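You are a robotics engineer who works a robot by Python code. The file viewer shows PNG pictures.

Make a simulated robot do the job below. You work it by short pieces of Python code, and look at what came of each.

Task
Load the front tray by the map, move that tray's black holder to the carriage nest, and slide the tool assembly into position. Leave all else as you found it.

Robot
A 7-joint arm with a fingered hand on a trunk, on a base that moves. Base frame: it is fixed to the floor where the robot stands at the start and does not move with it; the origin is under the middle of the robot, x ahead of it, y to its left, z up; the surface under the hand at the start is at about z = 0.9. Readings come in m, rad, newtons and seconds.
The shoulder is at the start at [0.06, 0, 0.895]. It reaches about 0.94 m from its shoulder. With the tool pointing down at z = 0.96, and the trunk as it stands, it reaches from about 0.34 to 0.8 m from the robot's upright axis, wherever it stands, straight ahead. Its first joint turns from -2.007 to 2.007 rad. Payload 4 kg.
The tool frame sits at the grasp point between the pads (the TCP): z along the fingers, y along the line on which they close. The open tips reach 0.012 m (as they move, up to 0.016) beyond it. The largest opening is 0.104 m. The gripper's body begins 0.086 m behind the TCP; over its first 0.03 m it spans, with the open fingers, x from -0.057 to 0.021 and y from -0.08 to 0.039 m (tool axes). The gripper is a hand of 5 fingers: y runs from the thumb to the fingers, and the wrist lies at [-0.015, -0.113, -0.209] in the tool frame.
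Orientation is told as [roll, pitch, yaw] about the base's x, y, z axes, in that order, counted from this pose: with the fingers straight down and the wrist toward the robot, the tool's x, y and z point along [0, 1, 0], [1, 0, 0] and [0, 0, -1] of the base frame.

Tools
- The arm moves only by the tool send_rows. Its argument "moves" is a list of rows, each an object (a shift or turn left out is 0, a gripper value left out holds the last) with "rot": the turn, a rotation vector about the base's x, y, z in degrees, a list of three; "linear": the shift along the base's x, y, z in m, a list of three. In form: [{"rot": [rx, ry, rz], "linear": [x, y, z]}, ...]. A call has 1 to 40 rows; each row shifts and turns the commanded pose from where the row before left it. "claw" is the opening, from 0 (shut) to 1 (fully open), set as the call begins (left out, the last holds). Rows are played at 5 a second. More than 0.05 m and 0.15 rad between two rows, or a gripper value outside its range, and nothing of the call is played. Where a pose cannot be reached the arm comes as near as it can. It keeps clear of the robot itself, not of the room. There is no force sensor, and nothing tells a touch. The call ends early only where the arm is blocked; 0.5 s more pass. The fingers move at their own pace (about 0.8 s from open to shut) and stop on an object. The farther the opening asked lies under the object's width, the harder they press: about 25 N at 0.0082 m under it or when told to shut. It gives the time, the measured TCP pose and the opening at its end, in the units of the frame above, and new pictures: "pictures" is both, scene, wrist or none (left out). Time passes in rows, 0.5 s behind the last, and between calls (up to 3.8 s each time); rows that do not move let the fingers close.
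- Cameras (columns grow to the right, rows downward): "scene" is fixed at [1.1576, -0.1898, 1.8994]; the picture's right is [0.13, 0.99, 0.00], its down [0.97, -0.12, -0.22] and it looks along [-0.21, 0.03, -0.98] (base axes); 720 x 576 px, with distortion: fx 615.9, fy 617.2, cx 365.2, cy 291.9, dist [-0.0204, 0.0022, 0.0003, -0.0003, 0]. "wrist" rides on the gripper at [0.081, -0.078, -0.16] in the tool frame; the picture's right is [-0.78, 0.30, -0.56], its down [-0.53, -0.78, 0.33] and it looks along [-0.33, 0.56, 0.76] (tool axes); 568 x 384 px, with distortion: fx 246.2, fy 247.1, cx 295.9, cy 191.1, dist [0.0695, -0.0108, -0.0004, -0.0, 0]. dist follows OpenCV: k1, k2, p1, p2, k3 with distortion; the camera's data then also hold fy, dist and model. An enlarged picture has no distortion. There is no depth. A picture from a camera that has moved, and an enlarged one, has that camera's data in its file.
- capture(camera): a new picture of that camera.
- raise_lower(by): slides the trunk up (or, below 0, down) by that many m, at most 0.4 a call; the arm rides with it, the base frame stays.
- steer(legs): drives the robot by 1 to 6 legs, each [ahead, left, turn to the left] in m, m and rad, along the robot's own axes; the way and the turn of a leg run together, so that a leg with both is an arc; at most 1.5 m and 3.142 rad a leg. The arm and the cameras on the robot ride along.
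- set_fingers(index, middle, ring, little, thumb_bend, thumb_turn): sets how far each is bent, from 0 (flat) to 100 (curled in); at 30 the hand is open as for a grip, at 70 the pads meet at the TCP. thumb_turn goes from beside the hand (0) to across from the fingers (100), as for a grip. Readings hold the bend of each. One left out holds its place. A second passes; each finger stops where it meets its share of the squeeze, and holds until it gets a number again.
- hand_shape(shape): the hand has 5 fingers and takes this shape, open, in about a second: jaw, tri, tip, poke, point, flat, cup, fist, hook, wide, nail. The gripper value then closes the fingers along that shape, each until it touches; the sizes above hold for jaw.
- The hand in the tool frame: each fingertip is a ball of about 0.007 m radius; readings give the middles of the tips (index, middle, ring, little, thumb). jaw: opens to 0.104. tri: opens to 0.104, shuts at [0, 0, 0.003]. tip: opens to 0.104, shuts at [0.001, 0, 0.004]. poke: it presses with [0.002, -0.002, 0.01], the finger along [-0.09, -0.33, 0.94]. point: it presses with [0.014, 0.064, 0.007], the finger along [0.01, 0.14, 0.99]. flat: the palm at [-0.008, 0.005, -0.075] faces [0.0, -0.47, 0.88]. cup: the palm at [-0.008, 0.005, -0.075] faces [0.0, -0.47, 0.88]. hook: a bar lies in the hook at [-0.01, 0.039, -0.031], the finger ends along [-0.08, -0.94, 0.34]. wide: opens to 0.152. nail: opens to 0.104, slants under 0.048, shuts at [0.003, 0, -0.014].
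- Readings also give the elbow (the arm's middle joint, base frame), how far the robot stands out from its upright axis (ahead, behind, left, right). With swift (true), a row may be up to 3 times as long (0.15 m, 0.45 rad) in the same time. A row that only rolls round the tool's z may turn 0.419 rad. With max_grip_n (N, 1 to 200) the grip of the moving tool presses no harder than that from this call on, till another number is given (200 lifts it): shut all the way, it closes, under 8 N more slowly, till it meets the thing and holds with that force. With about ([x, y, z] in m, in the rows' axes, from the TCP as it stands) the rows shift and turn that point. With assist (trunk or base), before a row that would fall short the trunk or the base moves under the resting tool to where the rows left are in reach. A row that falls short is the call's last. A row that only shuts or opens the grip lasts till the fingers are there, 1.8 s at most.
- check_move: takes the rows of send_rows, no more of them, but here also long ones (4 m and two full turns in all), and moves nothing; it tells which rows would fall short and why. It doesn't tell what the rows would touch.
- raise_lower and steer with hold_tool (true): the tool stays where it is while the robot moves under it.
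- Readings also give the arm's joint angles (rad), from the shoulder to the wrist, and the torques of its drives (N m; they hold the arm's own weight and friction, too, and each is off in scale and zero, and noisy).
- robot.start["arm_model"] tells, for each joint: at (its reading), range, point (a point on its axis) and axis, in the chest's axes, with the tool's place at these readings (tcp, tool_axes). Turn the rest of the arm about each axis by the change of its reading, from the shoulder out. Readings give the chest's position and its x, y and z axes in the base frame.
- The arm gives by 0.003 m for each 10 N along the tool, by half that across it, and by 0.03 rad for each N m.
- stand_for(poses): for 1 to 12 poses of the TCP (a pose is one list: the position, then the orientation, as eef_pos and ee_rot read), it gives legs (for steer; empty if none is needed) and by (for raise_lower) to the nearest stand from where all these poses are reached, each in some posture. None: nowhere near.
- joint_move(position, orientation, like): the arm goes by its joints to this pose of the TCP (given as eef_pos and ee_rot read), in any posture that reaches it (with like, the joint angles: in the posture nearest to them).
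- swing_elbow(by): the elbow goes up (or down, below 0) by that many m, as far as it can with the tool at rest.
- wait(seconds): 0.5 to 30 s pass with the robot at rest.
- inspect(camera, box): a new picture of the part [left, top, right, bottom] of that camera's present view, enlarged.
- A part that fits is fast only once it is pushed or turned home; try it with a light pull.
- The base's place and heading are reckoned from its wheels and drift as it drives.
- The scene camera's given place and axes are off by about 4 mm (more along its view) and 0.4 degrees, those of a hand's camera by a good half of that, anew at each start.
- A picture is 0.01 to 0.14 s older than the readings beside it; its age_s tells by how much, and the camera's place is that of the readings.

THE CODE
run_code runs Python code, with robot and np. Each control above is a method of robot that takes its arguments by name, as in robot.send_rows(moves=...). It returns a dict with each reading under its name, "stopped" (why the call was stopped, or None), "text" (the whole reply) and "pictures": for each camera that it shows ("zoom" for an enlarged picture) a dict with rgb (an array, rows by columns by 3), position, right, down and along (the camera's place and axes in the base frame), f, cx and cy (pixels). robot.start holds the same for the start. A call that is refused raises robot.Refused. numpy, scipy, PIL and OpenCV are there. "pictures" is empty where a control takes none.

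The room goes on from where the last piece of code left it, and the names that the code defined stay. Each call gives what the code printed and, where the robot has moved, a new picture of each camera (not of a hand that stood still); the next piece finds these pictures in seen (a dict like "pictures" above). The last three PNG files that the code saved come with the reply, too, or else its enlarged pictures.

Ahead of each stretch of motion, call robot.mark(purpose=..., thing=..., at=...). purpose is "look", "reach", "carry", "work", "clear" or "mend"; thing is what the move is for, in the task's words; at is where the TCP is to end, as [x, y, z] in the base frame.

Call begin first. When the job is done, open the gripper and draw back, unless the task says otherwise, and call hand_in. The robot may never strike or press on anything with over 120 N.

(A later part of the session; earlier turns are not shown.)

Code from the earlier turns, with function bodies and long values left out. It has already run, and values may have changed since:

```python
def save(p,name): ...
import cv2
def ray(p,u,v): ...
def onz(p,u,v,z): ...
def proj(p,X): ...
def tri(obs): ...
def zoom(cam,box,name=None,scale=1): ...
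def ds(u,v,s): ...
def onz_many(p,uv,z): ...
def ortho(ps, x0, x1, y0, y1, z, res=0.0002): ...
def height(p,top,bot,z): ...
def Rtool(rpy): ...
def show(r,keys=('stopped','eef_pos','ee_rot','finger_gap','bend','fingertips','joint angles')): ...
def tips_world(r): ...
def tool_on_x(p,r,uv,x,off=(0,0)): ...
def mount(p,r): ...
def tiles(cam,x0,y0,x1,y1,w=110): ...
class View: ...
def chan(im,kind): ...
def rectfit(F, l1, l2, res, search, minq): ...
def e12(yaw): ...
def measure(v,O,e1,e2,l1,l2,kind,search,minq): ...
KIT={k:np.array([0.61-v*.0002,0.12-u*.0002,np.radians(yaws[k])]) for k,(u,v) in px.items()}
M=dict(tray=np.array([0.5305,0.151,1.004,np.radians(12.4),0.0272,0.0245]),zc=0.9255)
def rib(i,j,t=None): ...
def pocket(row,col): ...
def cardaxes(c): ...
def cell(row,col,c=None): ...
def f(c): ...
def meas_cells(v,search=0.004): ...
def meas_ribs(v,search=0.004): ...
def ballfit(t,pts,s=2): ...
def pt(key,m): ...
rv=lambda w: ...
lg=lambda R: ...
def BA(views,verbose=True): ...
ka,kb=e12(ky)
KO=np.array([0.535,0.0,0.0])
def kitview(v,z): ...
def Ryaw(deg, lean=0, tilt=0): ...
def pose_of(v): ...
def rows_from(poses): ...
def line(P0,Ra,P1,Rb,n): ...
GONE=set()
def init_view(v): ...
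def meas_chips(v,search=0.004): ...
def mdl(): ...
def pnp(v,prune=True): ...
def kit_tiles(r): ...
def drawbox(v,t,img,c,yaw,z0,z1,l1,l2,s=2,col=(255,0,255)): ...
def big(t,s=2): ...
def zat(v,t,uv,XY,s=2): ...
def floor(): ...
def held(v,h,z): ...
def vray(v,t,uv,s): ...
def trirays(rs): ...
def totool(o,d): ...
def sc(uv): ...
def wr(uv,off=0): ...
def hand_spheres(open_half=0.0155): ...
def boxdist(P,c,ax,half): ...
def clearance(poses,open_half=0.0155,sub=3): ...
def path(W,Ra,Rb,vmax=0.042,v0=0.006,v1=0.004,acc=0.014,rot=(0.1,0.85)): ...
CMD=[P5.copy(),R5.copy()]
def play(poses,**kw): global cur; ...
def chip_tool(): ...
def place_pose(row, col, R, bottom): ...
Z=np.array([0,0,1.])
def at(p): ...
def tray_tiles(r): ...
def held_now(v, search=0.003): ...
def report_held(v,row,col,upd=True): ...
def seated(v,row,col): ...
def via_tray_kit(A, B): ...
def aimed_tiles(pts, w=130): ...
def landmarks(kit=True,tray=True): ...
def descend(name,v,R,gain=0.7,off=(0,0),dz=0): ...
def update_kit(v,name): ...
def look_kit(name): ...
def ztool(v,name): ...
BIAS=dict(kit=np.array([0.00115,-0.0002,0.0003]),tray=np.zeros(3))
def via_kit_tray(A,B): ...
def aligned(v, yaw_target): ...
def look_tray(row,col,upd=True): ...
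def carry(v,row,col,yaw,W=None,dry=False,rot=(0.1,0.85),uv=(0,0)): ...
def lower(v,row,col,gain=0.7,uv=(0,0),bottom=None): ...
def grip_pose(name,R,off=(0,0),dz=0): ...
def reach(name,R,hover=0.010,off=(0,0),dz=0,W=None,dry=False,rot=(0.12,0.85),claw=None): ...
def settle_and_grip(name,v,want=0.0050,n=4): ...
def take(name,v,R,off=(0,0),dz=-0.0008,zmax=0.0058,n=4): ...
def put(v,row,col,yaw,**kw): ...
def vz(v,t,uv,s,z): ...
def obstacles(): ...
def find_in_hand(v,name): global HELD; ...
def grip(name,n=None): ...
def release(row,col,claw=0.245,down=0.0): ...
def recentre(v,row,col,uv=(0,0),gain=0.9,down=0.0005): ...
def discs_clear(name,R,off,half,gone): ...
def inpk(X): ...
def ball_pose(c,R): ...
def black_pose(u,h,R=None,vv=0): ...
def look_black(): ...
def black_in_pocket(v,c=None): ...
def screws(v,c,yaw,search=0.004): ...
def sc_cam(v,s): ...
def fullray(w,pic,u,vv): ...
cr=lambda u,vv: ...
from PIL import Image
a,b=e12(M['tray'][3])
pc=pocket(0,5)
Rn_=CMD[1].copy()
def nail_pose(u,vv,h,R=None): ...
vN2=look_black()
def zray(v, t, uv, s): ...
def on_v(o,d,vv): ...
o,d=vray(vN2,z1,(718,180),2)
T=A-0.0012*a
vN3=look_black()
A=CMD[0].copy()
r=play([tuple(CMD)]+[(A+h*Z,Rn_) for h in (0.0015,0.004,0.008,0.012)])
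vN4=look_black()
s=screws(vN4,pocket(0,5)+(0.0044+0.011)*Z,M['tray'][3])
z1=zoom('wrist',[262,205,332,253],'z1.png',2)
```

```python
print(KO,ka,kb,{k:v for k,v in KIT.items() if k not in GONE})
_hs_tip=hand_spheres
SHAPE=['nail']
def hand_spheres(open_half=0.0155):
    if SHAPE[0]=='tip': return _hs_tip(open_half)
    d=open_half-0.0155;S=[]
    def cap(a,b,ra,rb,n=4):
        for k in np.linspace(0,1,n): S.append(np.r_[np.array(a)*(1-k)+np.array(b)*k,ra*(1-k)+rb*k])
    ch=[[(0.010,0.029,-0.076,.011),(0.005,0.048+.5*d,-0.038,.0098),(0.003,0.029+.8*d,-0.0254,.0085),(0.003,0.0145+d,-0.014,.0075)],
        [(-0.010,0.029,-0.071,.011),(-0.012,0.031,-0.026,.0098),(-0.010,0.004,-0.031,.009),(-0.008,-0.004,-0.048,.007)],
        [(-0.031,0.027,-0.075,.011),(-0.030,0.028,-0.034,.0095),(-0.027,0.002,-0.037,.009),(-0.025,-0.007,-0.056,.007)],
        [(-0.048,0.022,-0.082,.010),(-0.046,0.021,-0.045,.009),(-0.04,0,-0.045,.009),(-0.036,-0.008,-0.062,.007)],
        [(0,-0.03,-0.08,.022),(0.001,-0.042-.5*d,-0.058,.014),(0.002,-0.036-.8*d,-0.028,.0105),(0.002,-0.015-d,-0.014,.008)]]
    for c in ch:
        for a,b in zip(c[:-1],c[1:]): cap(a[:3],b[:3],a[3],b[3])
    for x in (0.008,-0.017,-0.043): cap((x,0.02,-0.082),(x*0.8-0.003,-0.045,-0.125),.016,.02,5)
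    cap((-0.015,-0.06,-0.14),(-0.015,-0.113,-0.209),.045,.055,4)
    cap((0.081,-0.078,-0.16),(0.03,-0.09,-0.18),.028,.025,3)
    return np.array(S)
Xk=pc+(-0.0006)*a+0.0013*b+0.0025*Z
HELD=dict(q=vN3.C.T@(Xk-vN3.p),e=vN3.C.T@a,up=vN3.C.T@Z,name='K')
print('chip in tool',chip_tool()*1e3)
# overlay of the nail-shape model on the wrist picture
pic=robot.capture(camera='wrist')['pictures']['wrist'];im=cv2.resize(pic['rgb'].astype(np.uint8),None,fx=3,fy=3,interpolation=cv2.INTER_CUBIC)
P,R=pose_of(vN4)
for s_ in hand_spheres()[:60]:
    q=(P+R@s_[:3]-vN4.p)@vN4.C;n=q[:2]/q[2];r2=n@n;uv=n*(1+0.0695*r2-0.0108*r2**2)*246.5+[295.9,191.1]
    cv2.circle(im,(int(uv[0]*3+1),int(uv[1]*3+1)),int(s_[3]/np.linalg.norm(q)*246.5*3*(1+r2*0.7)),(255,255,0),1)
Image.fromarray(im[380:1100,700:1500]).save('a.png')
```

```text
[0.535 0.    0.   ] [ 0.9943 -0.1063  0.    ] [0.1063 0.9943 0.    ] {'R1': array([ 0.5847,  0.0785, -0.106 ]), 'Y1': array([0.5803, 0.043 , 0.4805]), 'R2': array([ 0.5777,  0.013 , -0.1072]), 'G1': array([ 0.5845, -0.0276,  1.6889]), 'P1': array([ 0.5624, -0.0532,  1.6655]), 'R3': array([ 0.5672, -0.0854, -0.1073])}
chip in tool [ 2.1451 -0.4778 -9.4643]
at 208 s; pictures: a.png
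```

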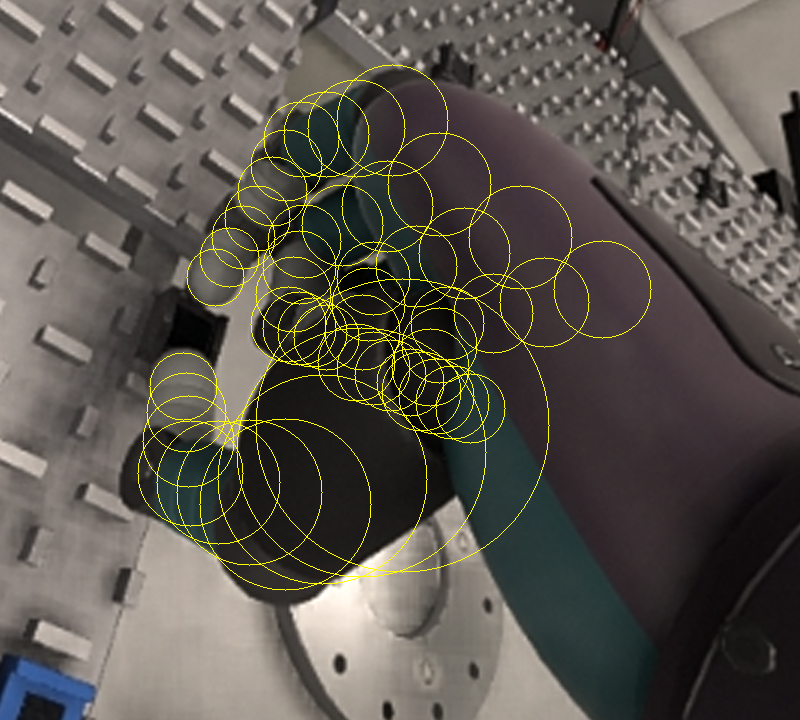

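```python
KP=KO-0.015*ka+0.030*kb
B=np.r_[KP[:2],M['zc']+0.0006]-Rn_@chip_tool()-BIAS['kit']
ps=path(via_tray_kit(CMD[0],B),CMD[1],Rn_,vmax=0.036,acc=0.011,v1=0.002)
cl=clearance(ps[2:-3]);cm=robot.check_move(moves=rows_from(ps))['text'].split('\n')[0];print(len(ps),cl,cm,B)
assert cm.startswith('every row') and min(cl.values())>5
robot.mark(purpose='carry',thing="the front tray's black holder, to wait in the kit",at=at(B))
r=play(ps);print(r['fingertips'],r['finger_gap'])
KIT['K']=np.r_[KP[:2],M['tray'][3]];GONE.add('K')
v=look_kit('K');P,R=pose_of(v);X=P+R@chip_tool();print('held chip',X,'bottom %.2f'%((X[2]-M['zc'])*1e3))
s=screws(v,X+0.0019*Z,M['tray'][3]);print([None if x is None else (((x[0]-X)*1e3).round(2),round(x[1],2)) for x in s])
```

```text
17 {'card': 42.8, 'tray': 39.0, 'tray2': 44.2, 'table': 36.9, 'stop': 260.1} every row is in reach [0.5238 0.0292 0.9067]
[[0.0032, 0.014, -0.0132], [-0.0087, -0.0027, -0.0545], [-0.0252, -0.0059, -0.0613], [-0.0357, -0.0066, -0.0679], [0.0021, -0.0151, -0.0144]] 0.0137
pnp (3, 0.009668697761220762)  pose-cmd [ 0.68 -1.57  0.39] [-1.  -6.4 -4.7]
chip not found
held chip [0.5235 0.0297 0.9166] bottom 0.79
[(array([ 1.61, -7.27,  1.9 ]), 0.65), (array([-2.06,  7.95,  1.9 ]), 0.57)]
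at 211 s; pictures: scene, wrist, a.png
```

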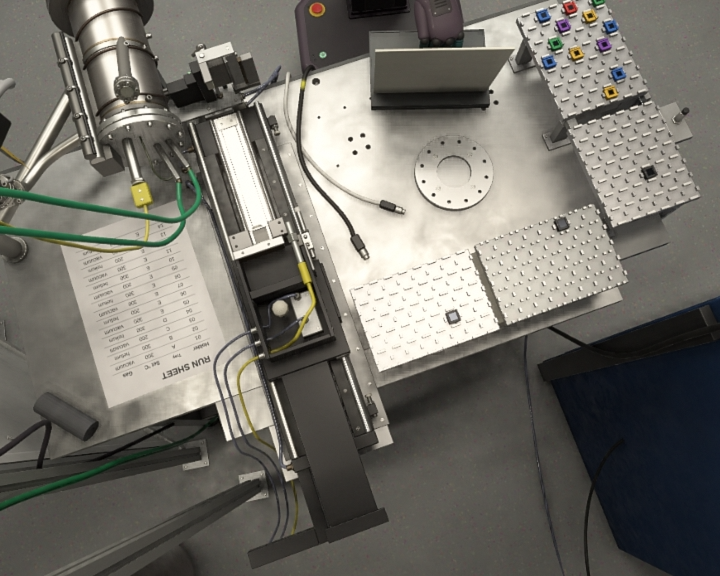

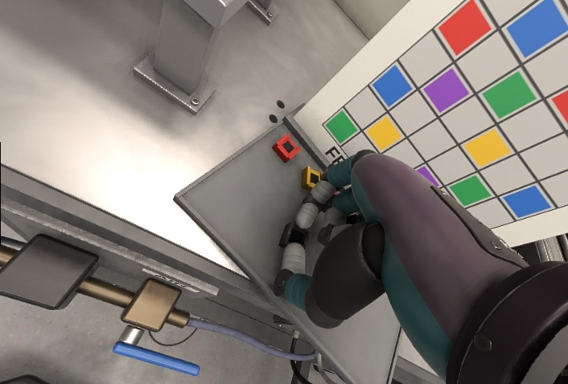

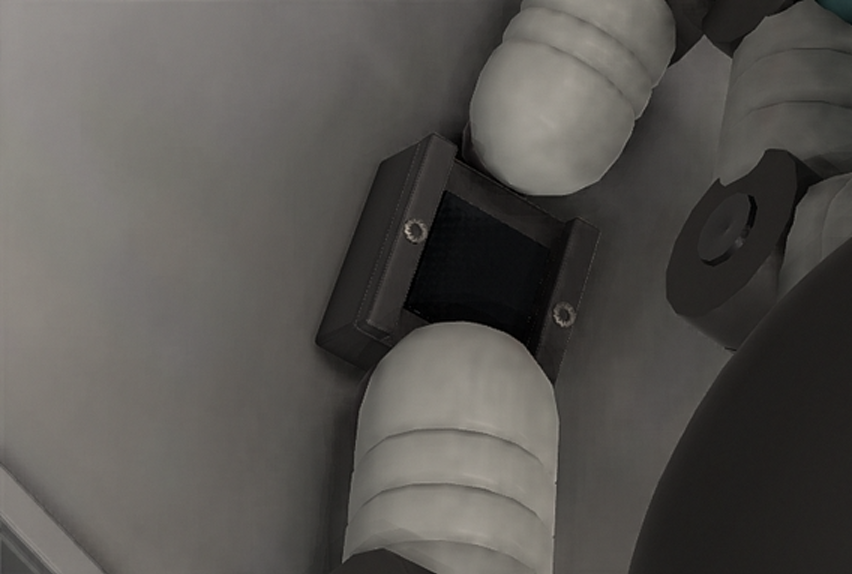

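```python
A=CMD[0].copy()
robot.mark(purpose='clear',thing="the black holder, waiting in the kit",at=at(A+0.05*Z-0.05*kb))
Wp=[A-0.0006*Z,A+0.03*Z,A+0.052*Z-0.03*kb-0.004*ka,A+0.052*Z-0.055*kb-0.004*ka]
ps=[tuple(CMD),(A-0.0006*Z,Rn_),(A-0.0006*Z,Rn_)]+path(Wp,Rn_,Ryaw(8,-8,-1),v0=0.003,rot=(0.35,1.0))[1:]
print(len(ps),clearance(ps[3:],0.019))
r=play(ps,claw=0.22)
SHAPE[0]='tip';print('open',clearance([tuple(CMD)],0.06))
v=look_kit('K')
s=screws(v,np.r_[KP[:2],M['zc']+0.0019],M['tray'][3]);print([None if x is None else (x[0].round(4),round(x[1],2)) for x in s])
for lean in (0,-10,-20,-30):
    for tilt in (0,-3,-5):
        R=Ryaw(5.4,lean,tilt);print(lean,tilt,clearance([(grip_pose('P1',R,dz=-0.001),R)],0.019))
```

```text
9 {'card': 36.3, 'tray': 84.9, 'tray2': 210.7, 'table': 11.7, 'stop': 225.6}
open {'card': 31.7, 'tray': 134.1, 'tray2': 252.9, 'table': 38.4, 'stop': 225.6}
pnp (10, 0.03078599782378158)  pose-cmd [-0.53 -0.78  1.28] [ 4.2 -3.6 -3.4]
chip not found
[None, None]
0 0 {'card': 1.8, 'tray': 128.3, 'tray2': 260.9, 'table': 1.2, 'stop': 176.3}
0 -3 {'card': 3.7, 'tray': 130.1, 'tray2': 263.6, 'table': 0.2, 'stop': 176.9}
0 -5 {'card': 5.0, 'tray': 131.4, 'tray2': 265.4, 'table': -0.5, 'stop': 177.2}
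-10 0 {'card': 3.2, 'tray': 100.5, 'tray2': 250.5, 'table': 1.2, 'stop': 189.3}
-10 -3 {'card': 5.2, 'tray': 103.8, 'tray2': 253.0, 'table': 0.2, 'stop': 189.8}
-10 -5 {'card': 6.5, 'tray': 106.1, 'tray2': 254.8, 'table': -0.4, 'stop': 190.1}
-20 0 {'card': 4.5, 'tray': 75.2, 'tray2': 240.8, 'table': 1.3, 'stop': 199.5}
-20 -3 {'card': 6.4, 'tray': 80.3, 'tray2': 243.3, 'table': 0.3, 'stop': 200.2}
-20 -5 {'card': 7.8, 'tray': 84.0, 'tray2': 245.1, 'table': -0.3, 'stop': 200.6}
-30 0 {'card': 5.5, 'tray': 55.6, 'tray2': 232.2, 'table': 1.3, 'stop': 210.5}
-30 -3 {'card': 7.5, 'tray': 63.1, 'tray2': 234.7, 'table': 0.4, 'stop': 211.3}
-30 -5 {'card': 8.8, 'tray': 68.2, 'tray2': 236.4, 'table': -0.2, 'stop': 211.8}
at 214 s; pictures: scene, wrist, a.png
```

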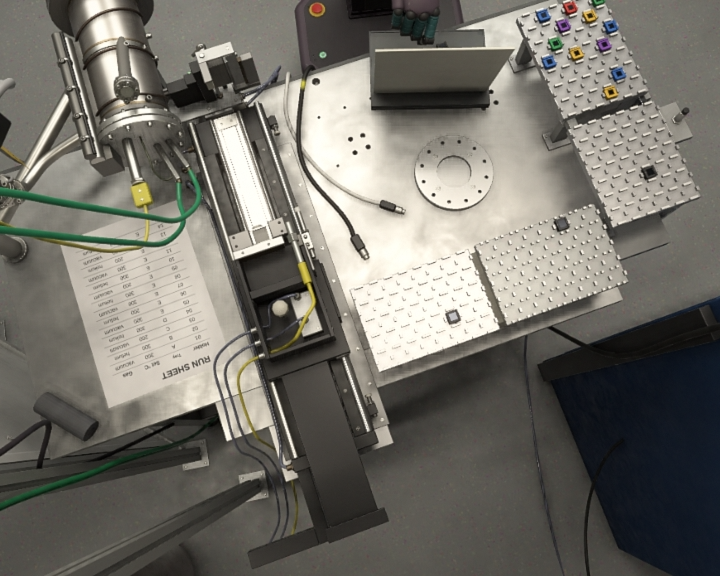

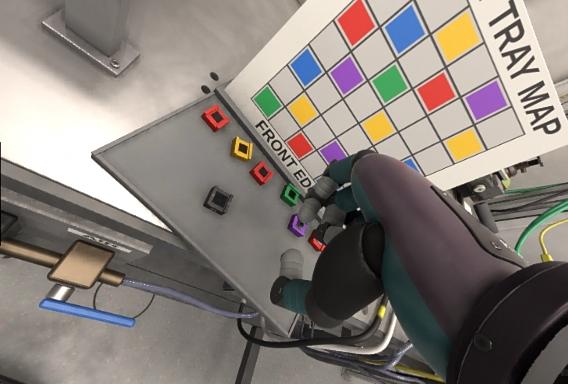

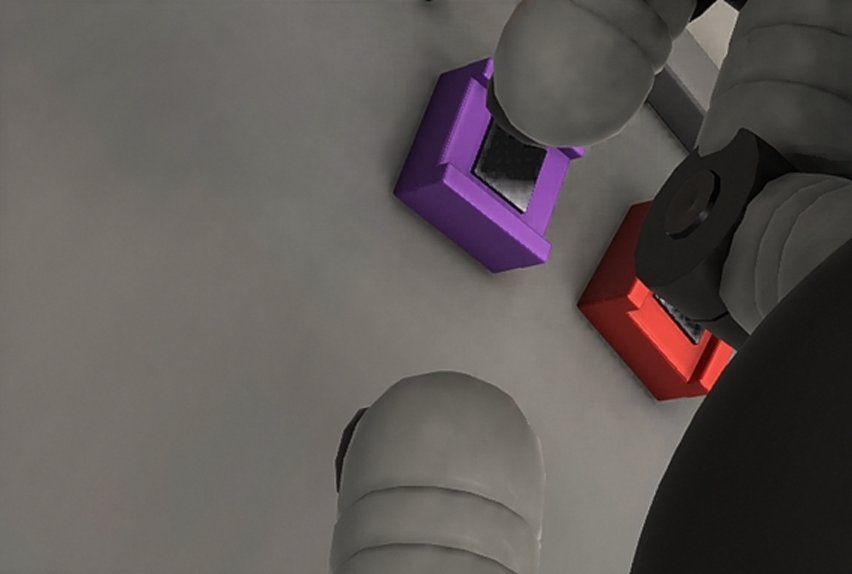

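```python
Rg=Ryaw(5.4,-20,-2)
robot.mark(purpose='reach',thing='purple holder in the kit',at=at(grip_pose('P1',Rg)))
cur=robot.hand_shape(shape='tip');print(cur['fingertips'])
Wf=lambda A,B:[A,B+0.028*Z-0.016*ka,B+0.010*Z-0.002*ka,B]
ps=reach('P1',Rg,W=Wf,dry=True,rot=(0.0,0.8))
print([clearance([p],max(0.019,0.06-0.013*i))['card'] for i,p in enumerate(ps)])
```

```text
[[-0.0001, 0.0565, 0.0016], [-0.0091, -0.0042, -0.0471], [-0.0248, -0.0076, -0.056], [-0.0377, -0.0078, -0.0622], [0.0012, -0.0569, 0.0013]]
reach P1 6 {'card': 20.8, 'tray': 99.0, 'tray2': 248.5, 'table': 29.3, 'stop': 201.6} end 6.0 every row is in reach
[31.7, 35.1, 29.7, 20.8, 11.8, 8.8]
at 215 s; pictures: scene, wrist
```

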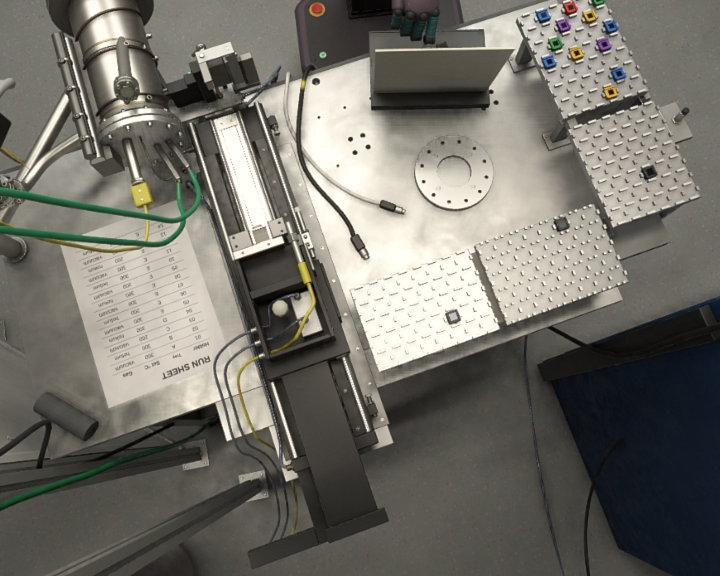

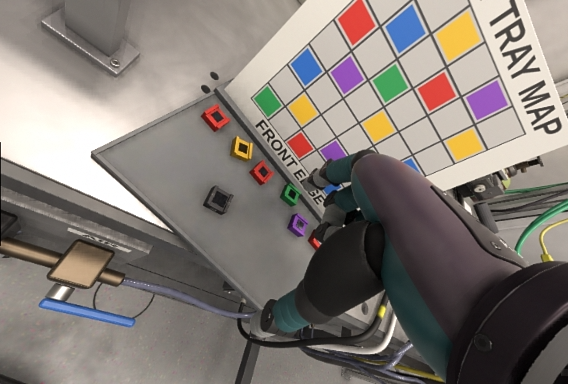

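```python
G=grip_pose('P1',Rg);B=G+0.010*Z-BIAS['kit']
ps=path(Wf(CMD[0],B),CMD[1],Rg,v0=0.002,acc=0.005,rot=(0.0,0.8));print(len(ps))
r=play(ps,claw=0.23,max_grip_n=10);t=np.array(r['fingertips']);print(t[0],t[4],r['joint angles'])
v=look_kit('P1')
z=zoom('wrist',[265,130,415,232],'z1.png',1.5)
```

```text
9
[0.0002 0.0177 0.0032] [-0.0005 -0.0197  0.003 ] [-0.456, 0.295, -0.557, 1.934, -0.176, 0.227, -0.08]
pnp (6, 0.015357721465659165)  pose-cmd [-1.11 -0.99  0.86] [-0.6 -4.4 -5.5]
chip moved [ 0.02 -0.03] turn -0.1 size [9.54 9.23] in tool [ 5.58  1.17 15.27]
at 219 s; pictures: scene, wrist, a.png, z1.png
```

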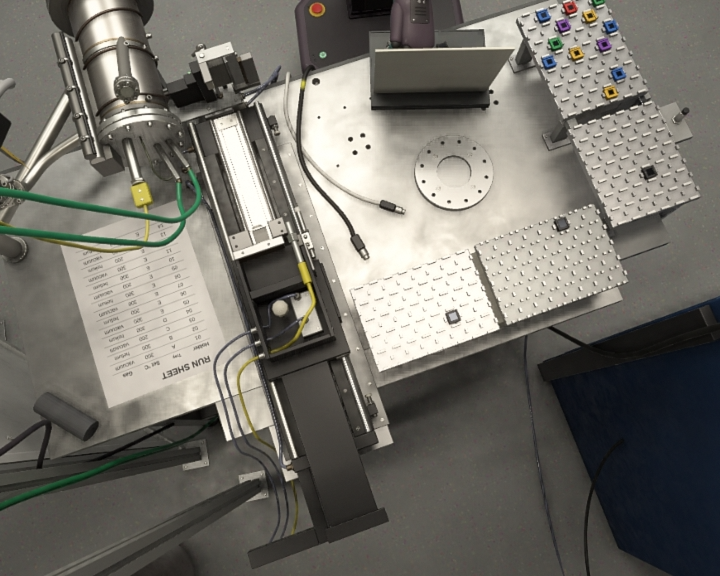

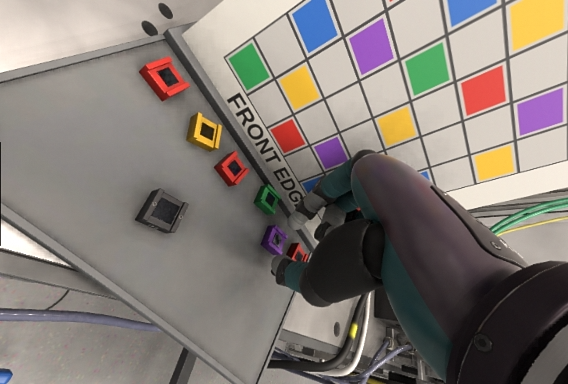

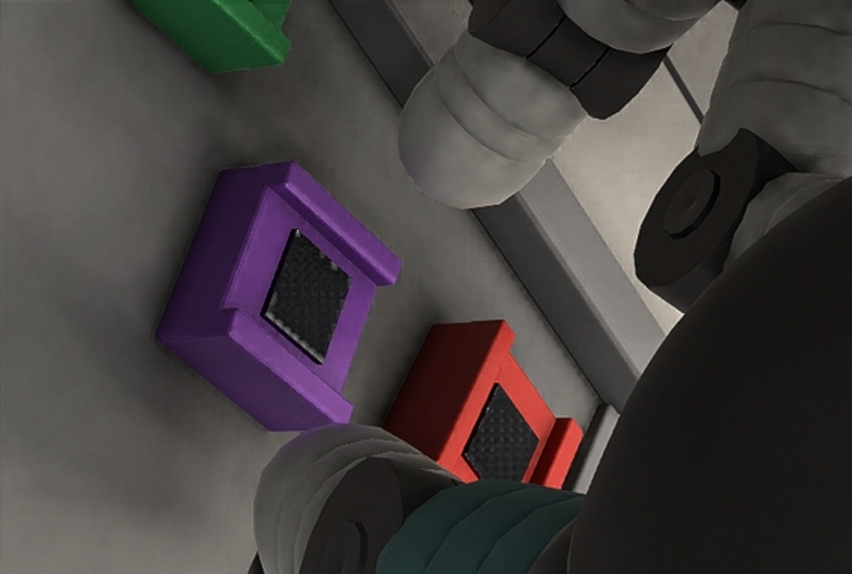

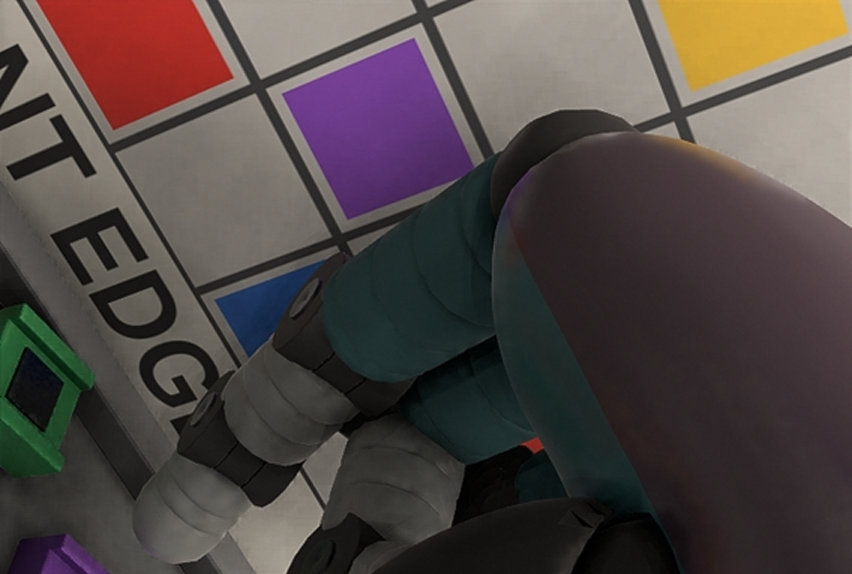

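```python
v,ok=take('P1',v,Rg,dz=-0.001,zmax=0.0056);print(ok)
if ok: ps=carry(v,0,4,12,dry=True,W=lambda A,B:[A,A+0.02*Z-0.004*ka,A+0.06*Z-0.03*ka]+via_kit_tray(A,B)[2:])
```

```text
down [ 0.0003  0.0193  0.0043 -0.0005 -0.0197  0.003 ]
pnp (4, 0.018599336863655173)  pose-cmd [-0.21 -1.08  1.65] [ 0.7 -3.  -3.8]
chip moved [-0.03 -0.05] turn 0.1 size [9.61 9.17] in tool [ 1.54 -0.71  5.39]
z 5.84
closed [0.0004 0.0142 0.0026] [-0.0005 -0.0158  0.0036] dist 30.0 0.0173 [65.0, 98.0, 99.0, 100.0, 64.0, 100.0] 222.1
pnp (5, 0.026814473545617803)  pose-cmd [-0.6  -0.85  2.01] [ 0.2 -2.3 -3.8]
chip moved [-0.23 -0.01] turn 1.9 size [9.63 9.08] in tool [ 0.88 -0.35  4.93]
True
carry 16 {'card': 27.2, 'tray': 29.0, 'tray2': 33.7, 'table': 35.1, 'stop': 204.7} ends 4.5 105.3 every row is in reach
at 222 s; pictures: scene, wrist, a.png
```

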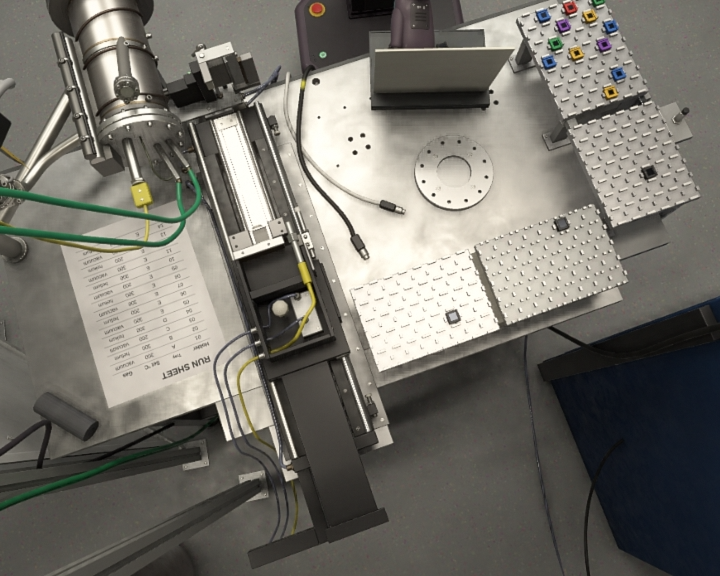

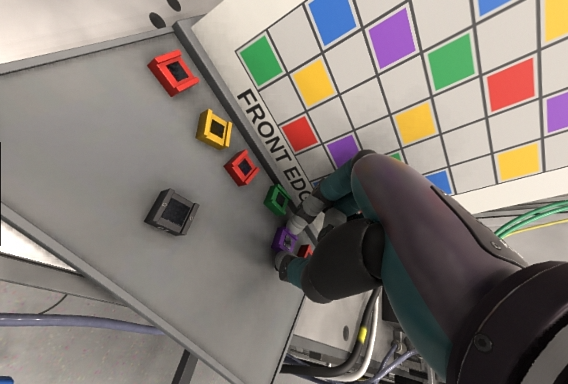

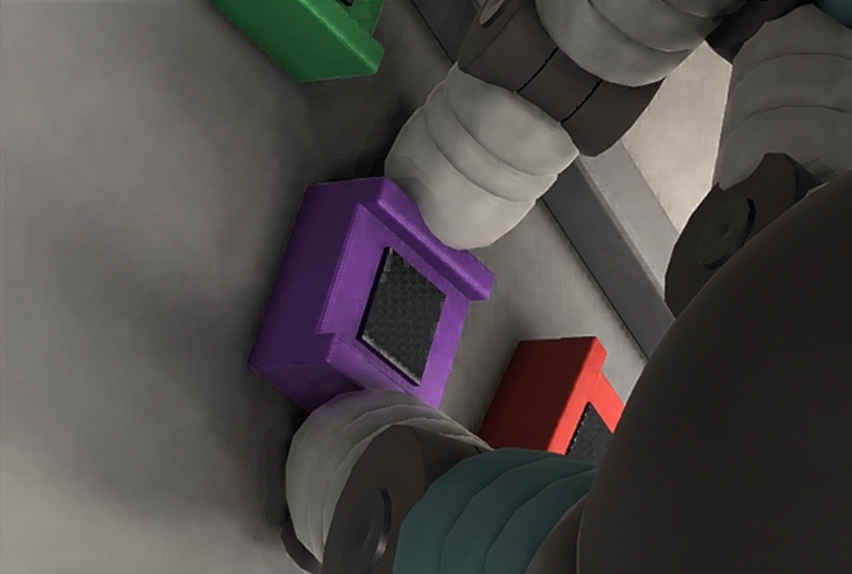

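```python
Wc=lambda A,B:[A,A+0.02*Z-0.004*ka,A+0.06*Z-0.03*ka]+via_kit_tray(A,B)[2:]
v=put(v,0,4,12,W=Wc)
```

```text
carry 16 {'card': 27.2, 'tray': 29.0, 'tray2': 33.7, 'table': 35.1, 'stop': 204.7} ends 4.5 105.3 every row is in reach
tips [0.0004 0.0142 0.0026] [-0.001  -0.0147  0.0018] joints [-0.696, 0.724, -0.469, 1.026, -0.175, 0.822, 0.208]
pnp (17, 0.060471576084319266) 0 pose-cmd [-0.32 -2.11  0.07] [-1.9 -5.2  0.1]
held: du -1.08 dv -2.34 bottom 9.07 yaw 1.4 | slip 0.27 -0.20 size 9.69 9.04
aimed bottom 3.94
pnp (17, 0.06513528370747455) 0 pose-cmd [-0.12 -0.28 -0.36] [-3.8 -5.2 -4.2]
held: du 0.23 dv 1.04 bottom 3.51 yaw -0.2 | slip 0.00 0.01 size 9.68 9.05
at 227 s; pictures: scene, wrist, a.png
```

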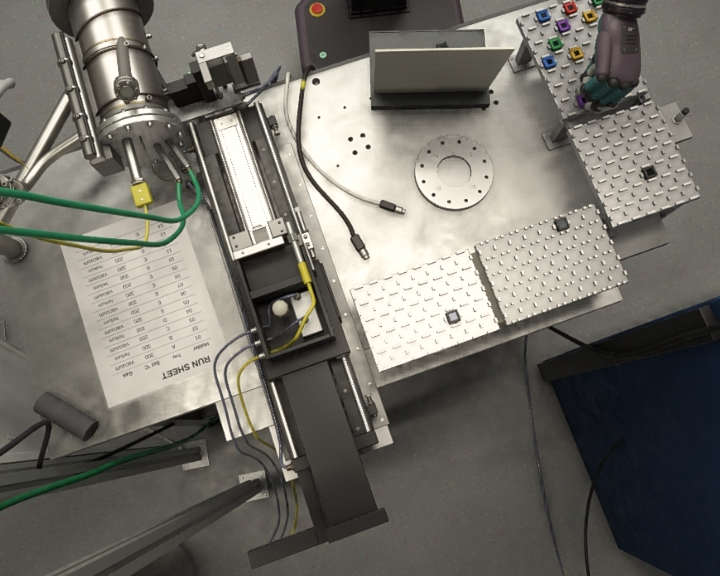

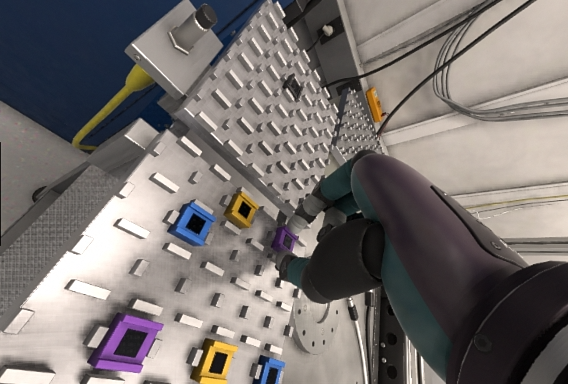

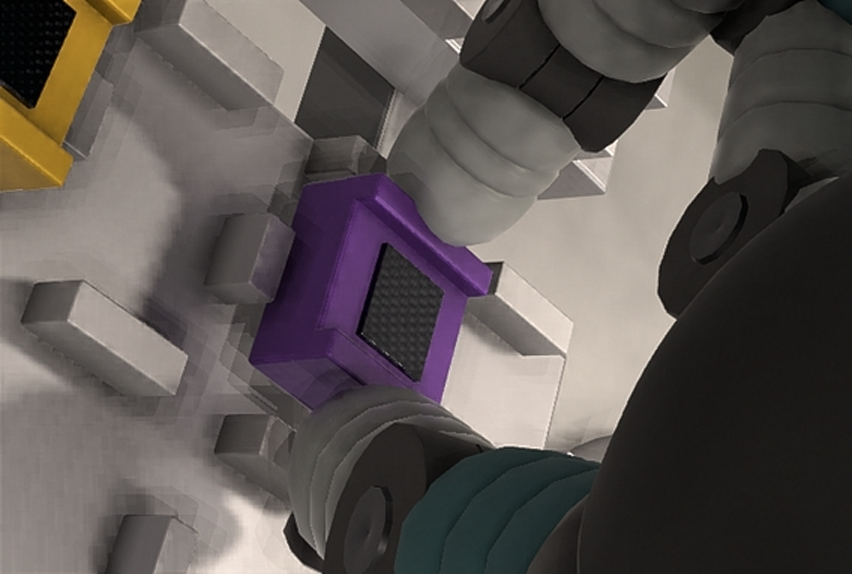

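```python
ok=release(0,4);print(ok)
yy=np.degrees(KIT['Y1'][2])-90;print(yy)
Rg=Ryaw(yy,20);g_=e12(np.radians(yy))
offY=(0.003*g_[1]-0.0012*g_[0])[:2]
print(offY,clearance([(grip_pose('Y1',Rg,offY,-0.001),Rg)],0.019))
if ok: v=reach('Y1',Rg,off=offY,claw=0.22)
```

```text
released: tips [0.0003 0.0199 0.004 ] [-0.0017 -0.0197  0.0035] (17, 0.057877596880043736) seat [-0.76  0.75 -1.74  9.23  9.61]
False
-62.4690887903729
[0.0021 0.0025] {'card': 9.8, 'tray': 47.8, 'tray2': 182.8, 'table': 1.1, 'stop': 275.9}
at 228 s; pictures: scene, wrist, b.png
```

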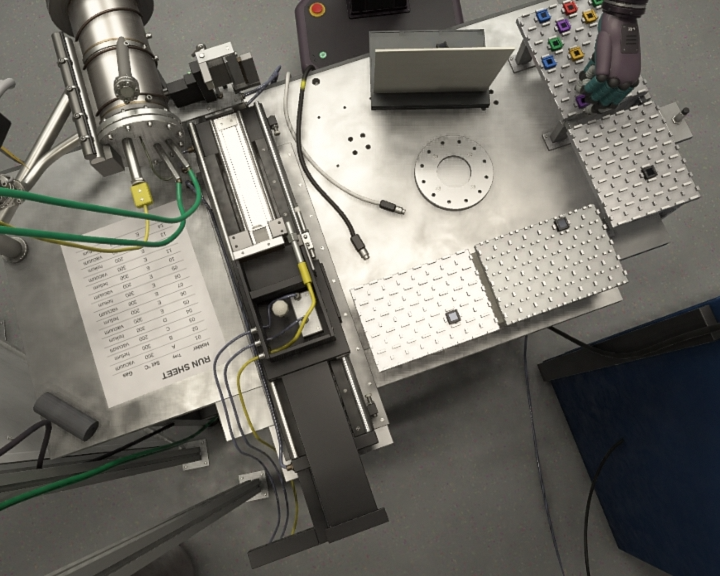

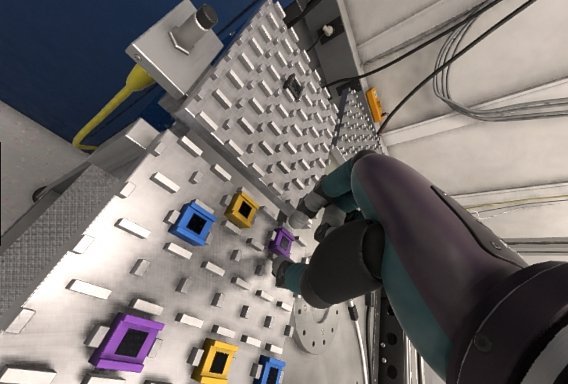

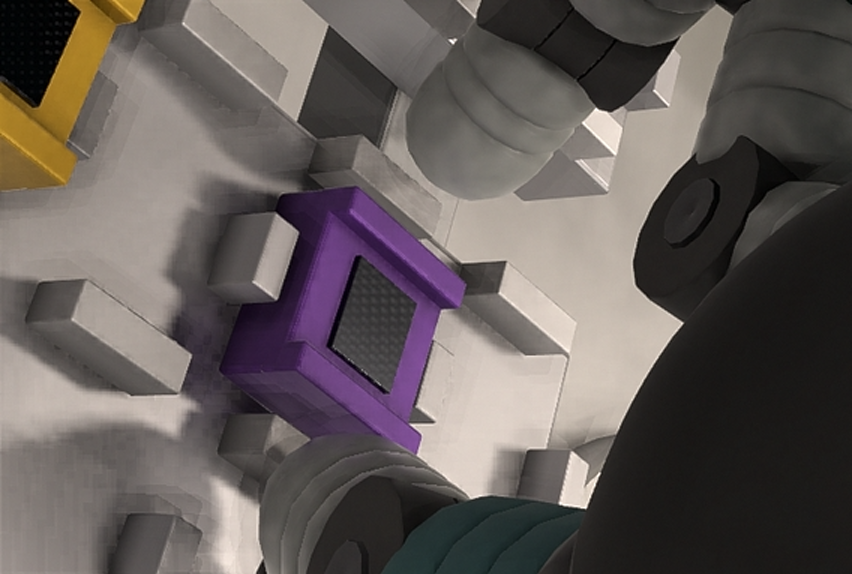

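```python
Wr=lambda A,B:via_tray_kit(A,B)[:-2]+[B+0.06*Z-0.022*ka,B+0.02*Z-0.004*ka,B]
v=reach('Y1',Rg,off=offY,claw=0.22,W=Wr)
```

```text
reach Y1 17 {'card': 24.6, 'tray': 33.1, 'tray2': 41.0, 'table': 35.6, 'stop': 277.7} end 10.1 every row is in reach
tips [0.0004 0.0187 0.0033] [-0.0002 -0.0189  0.0027] joints [-1.007, 0.511, -0.948, 1.838, -0.281, 0.522, 1.655]
pnp (10, 0.018583624167566877)  pose-cmd [-1.63 -0.75 -0.4 ] [-5.1  3.  -8.5]
chip moved [-0.04  0.05] turn 0.1 size [8.97 9.13] in tool [-4.4   1.2  14.16]
at 232 s; pictures: scene, wrist, a.png
```

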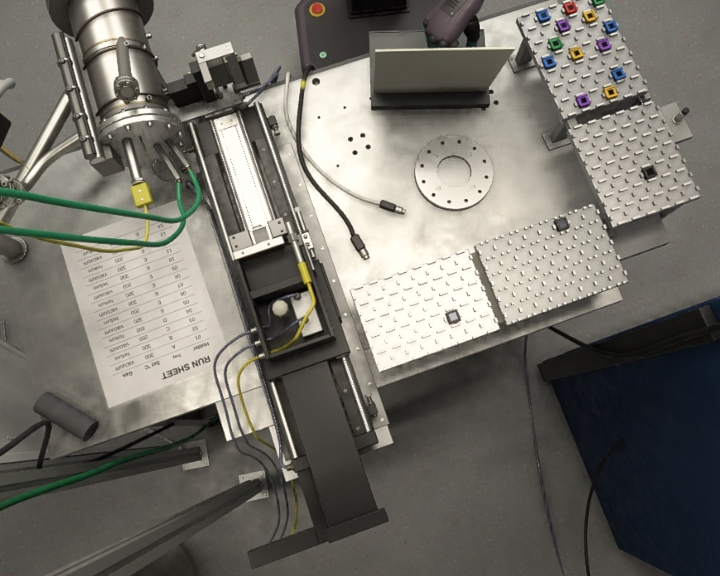

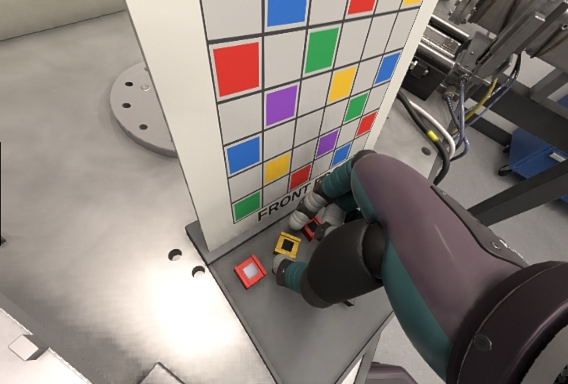

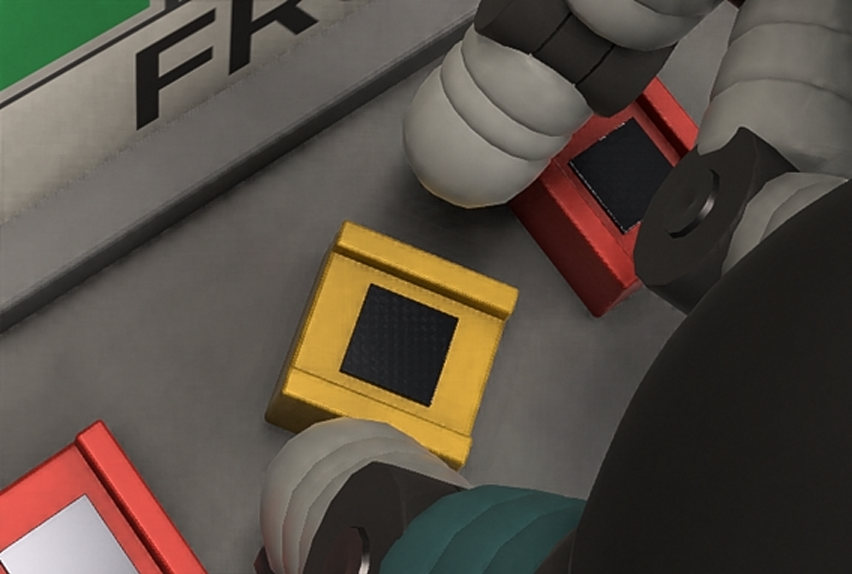

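```python
v,ok=take('Y1',v,Rg,off=offY,dz=-0.001,zmax=0.0056);print(ok)
if ok: ps=carry(v,1,5,-78,dry=True,W=Wc)
```

```text
down [ 0.0004  0.0187  0.0033  0.0002 -0.0189  0.0014]
pnp (9, 0.01929365477423608)  pose-cmd [-1.35 -0.57  0.16] [-4.9  2.4 -8.5]
chip moved [-0.01  0.  ] turn 0.0 size [8.98 9.15] in tool [-2.99  1.    3.71]
z 4.71
closed [0.001  0.0137 0.0029] [ 0.0013 -0.0148  0.0025] dist 28.5 0.0207 [65.0, 98.0, 100.0, 100.0, 63.0, 100.0] 234.5
pnp (9, 0.018081386675286366)  pose-cmd [-1.14 -0.52 -0.11] [-5.2  2.9 -8.4]
chip moved [-0.11  0.77] turn 1.2 size [8.98 9.13] in tool [-3.19  0.18  3.35]
True
carry 14 {'card': 30.9, 'tray': 27.2, 'tray2': 58.1, 'table': 34.4, 'stop': 280.0} ends 10.4 53.1 every row is in reach
at 234 s; pictures: scene, wrist, a.png
```

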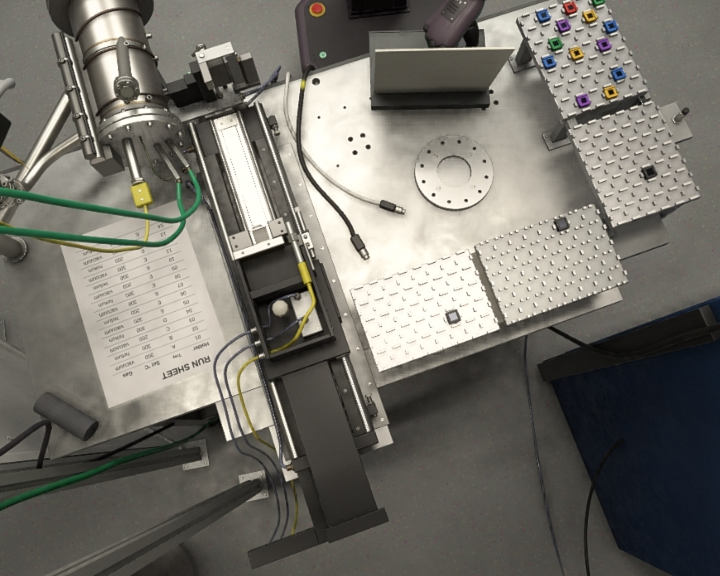

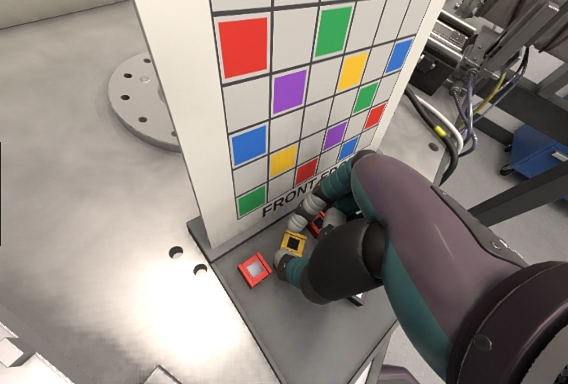

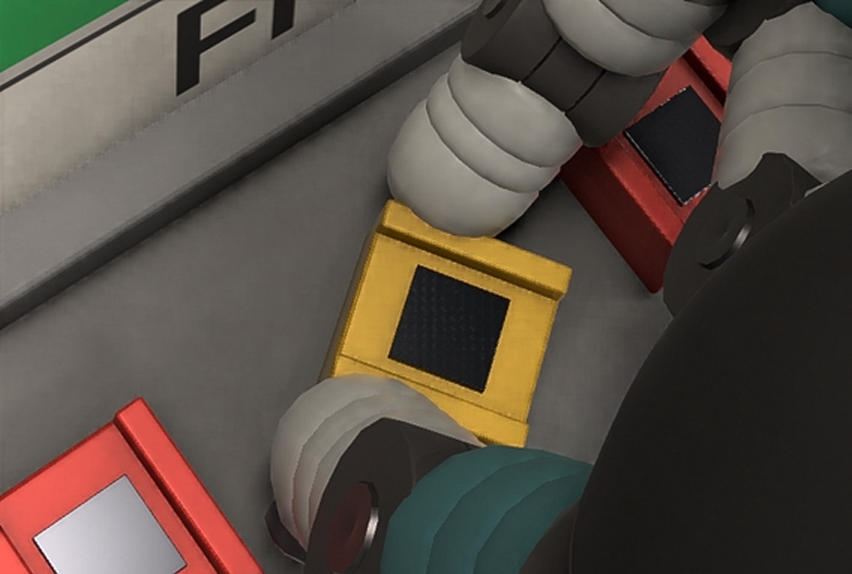

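```python
v=put(v,1,5,-78,W=Wc)
```

```text
carry 14 {'card': 30.9, 'tray': 27.2, 'tray2': 58.1, 'table': 34.4, 'stop': 280.0} ends 10.4 53.1 every row is in reach
tips [0.0004 0.0138 0.0037] [ 0.0001 -0.0159  0.0023] joints [-0.878, 0.89, -0.885, 0.923, -0.04, 1.3, 1.82]
pnp (11, 0.0351634627266236) 0 pose-cmd [-0.59 -0.07  0.31] [-0.5 -2.2 -6. ]
held: du -1.10 dv -0.50 bottom 9.30 yaw -0.5 | slip 0.03 0.04 size 8.95 9.17
aimed bottom 4.64
pnp (12, 0.03209387569171343) 0 pose-cmd [-1.06 -0.07  0.24] [-1.1 -0.8 -5.1]
held: du -0.80 dv -0.06 bottom 4.58 yaw 0.0 | slip -0.00 -0.00 size 8.95 9.17
at 239 s; pictures: scene, wrist, a.png
```

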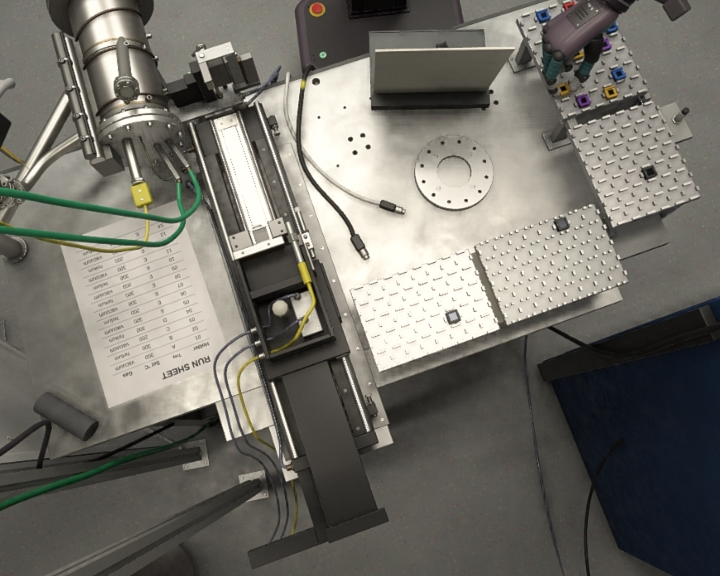

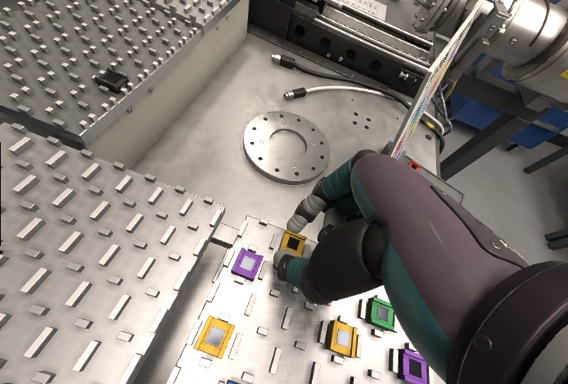

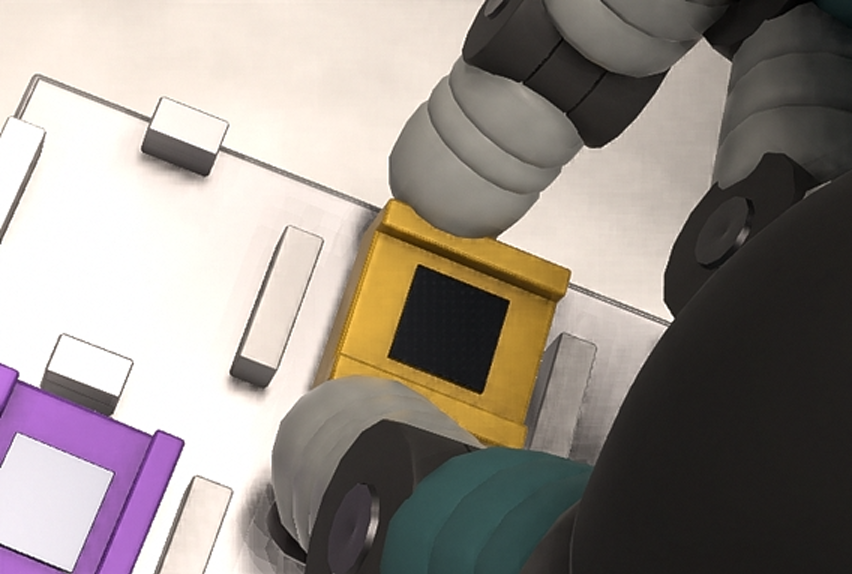

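```python
ok=release(1,5);print(ok)
for nm in ('R1','R2','R3'):
    for lean in (5,10,15,20,25):
        R=Ryaw(np.degrees(KIT[nm][2])-90,lean);print(nm,lean,clearance([(grip_pose(nm,R,dz=-0.001),R)],0.019))
```

```text
released: tips [0.0016 0.0195 0.0039] [ 0.0002 -0.0202  0.0026] (13, 0.03407278598052129) seat [ 1.37 -0.    3.63  9.02  9.15]
True
R1 5 {'card': 21.0, 'tray': 12.9, 'tray2': 96.1, 'table': 1.2, 'stop': 320.9}
R1 10 {'card': 21.0, 'tray': 9.7, 'tray2': 109.4, 'table': 1.2, 'stop': 321.9}
R1 15 {'card': 21.0, 'tray': 5.6, 'tray2': 122.6, 'table': 1.1, 'stop': 322.9}
R1 20 {'card': 21.0, 'tray': 0.9, 'tray2': 135.6, 'table': 1.1, 'stop': 323.9}
R1 25 {'card': 21.0, 'tray': -2.4, 'tray2': 148.5, 'table': 1.1, 'stop': 324.9}
R2 5 {'card': -22.8, 'tray': 45.2, 'tray2': 132.4, 'table': 1.2, 'stop': 258.3}
R2 10 {'card': -7.0, 'tray': 40.4, 'tray2': 142.9, 'table': 1.2, 'stop': 259.3}
R2 15 {'card': 8.9, 'tray': 36.3, 'tray2': 153.6, 'table': 1.1, 'stop': 260.3}
R2 20 {'card': 21.0, 'tray': 33.4, 'tray2': 164.6, 'table': 1.1, 'stop': 261.4}
R2 25 {'card': 21.0, 'tray': 31.8, 'tray2': 175.6, 'table': 1.1, 'stop': 262.3}
R3 5 {'card': -22.8, 'tray': 113.7, 'tray2': 212.0, 'table': 1.2, 'stop': 164.3}
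R3 10 {'card': -6.9, 'tray': 109.3, 'tray2': 219.0, 'table': 1.2, 'stop': 165.3}
R3 15 {'card': 9.0, 'tray': 105.8, 'tray2': 226.6, 'table': 1.1, 'stop': 166.4}
R3 20 {'card': 21.0, 'tray': 103.3, 'tray2': 234.5, 'table': 1.1, 'stop': 167.4}
R3 25 {'card': 21.0, 'tray': 101.7, 'tray2': 242.7, 'table': 1.1, 'stop': 168.4}
at 241 s; pictures: scene, wrist, b.png
```

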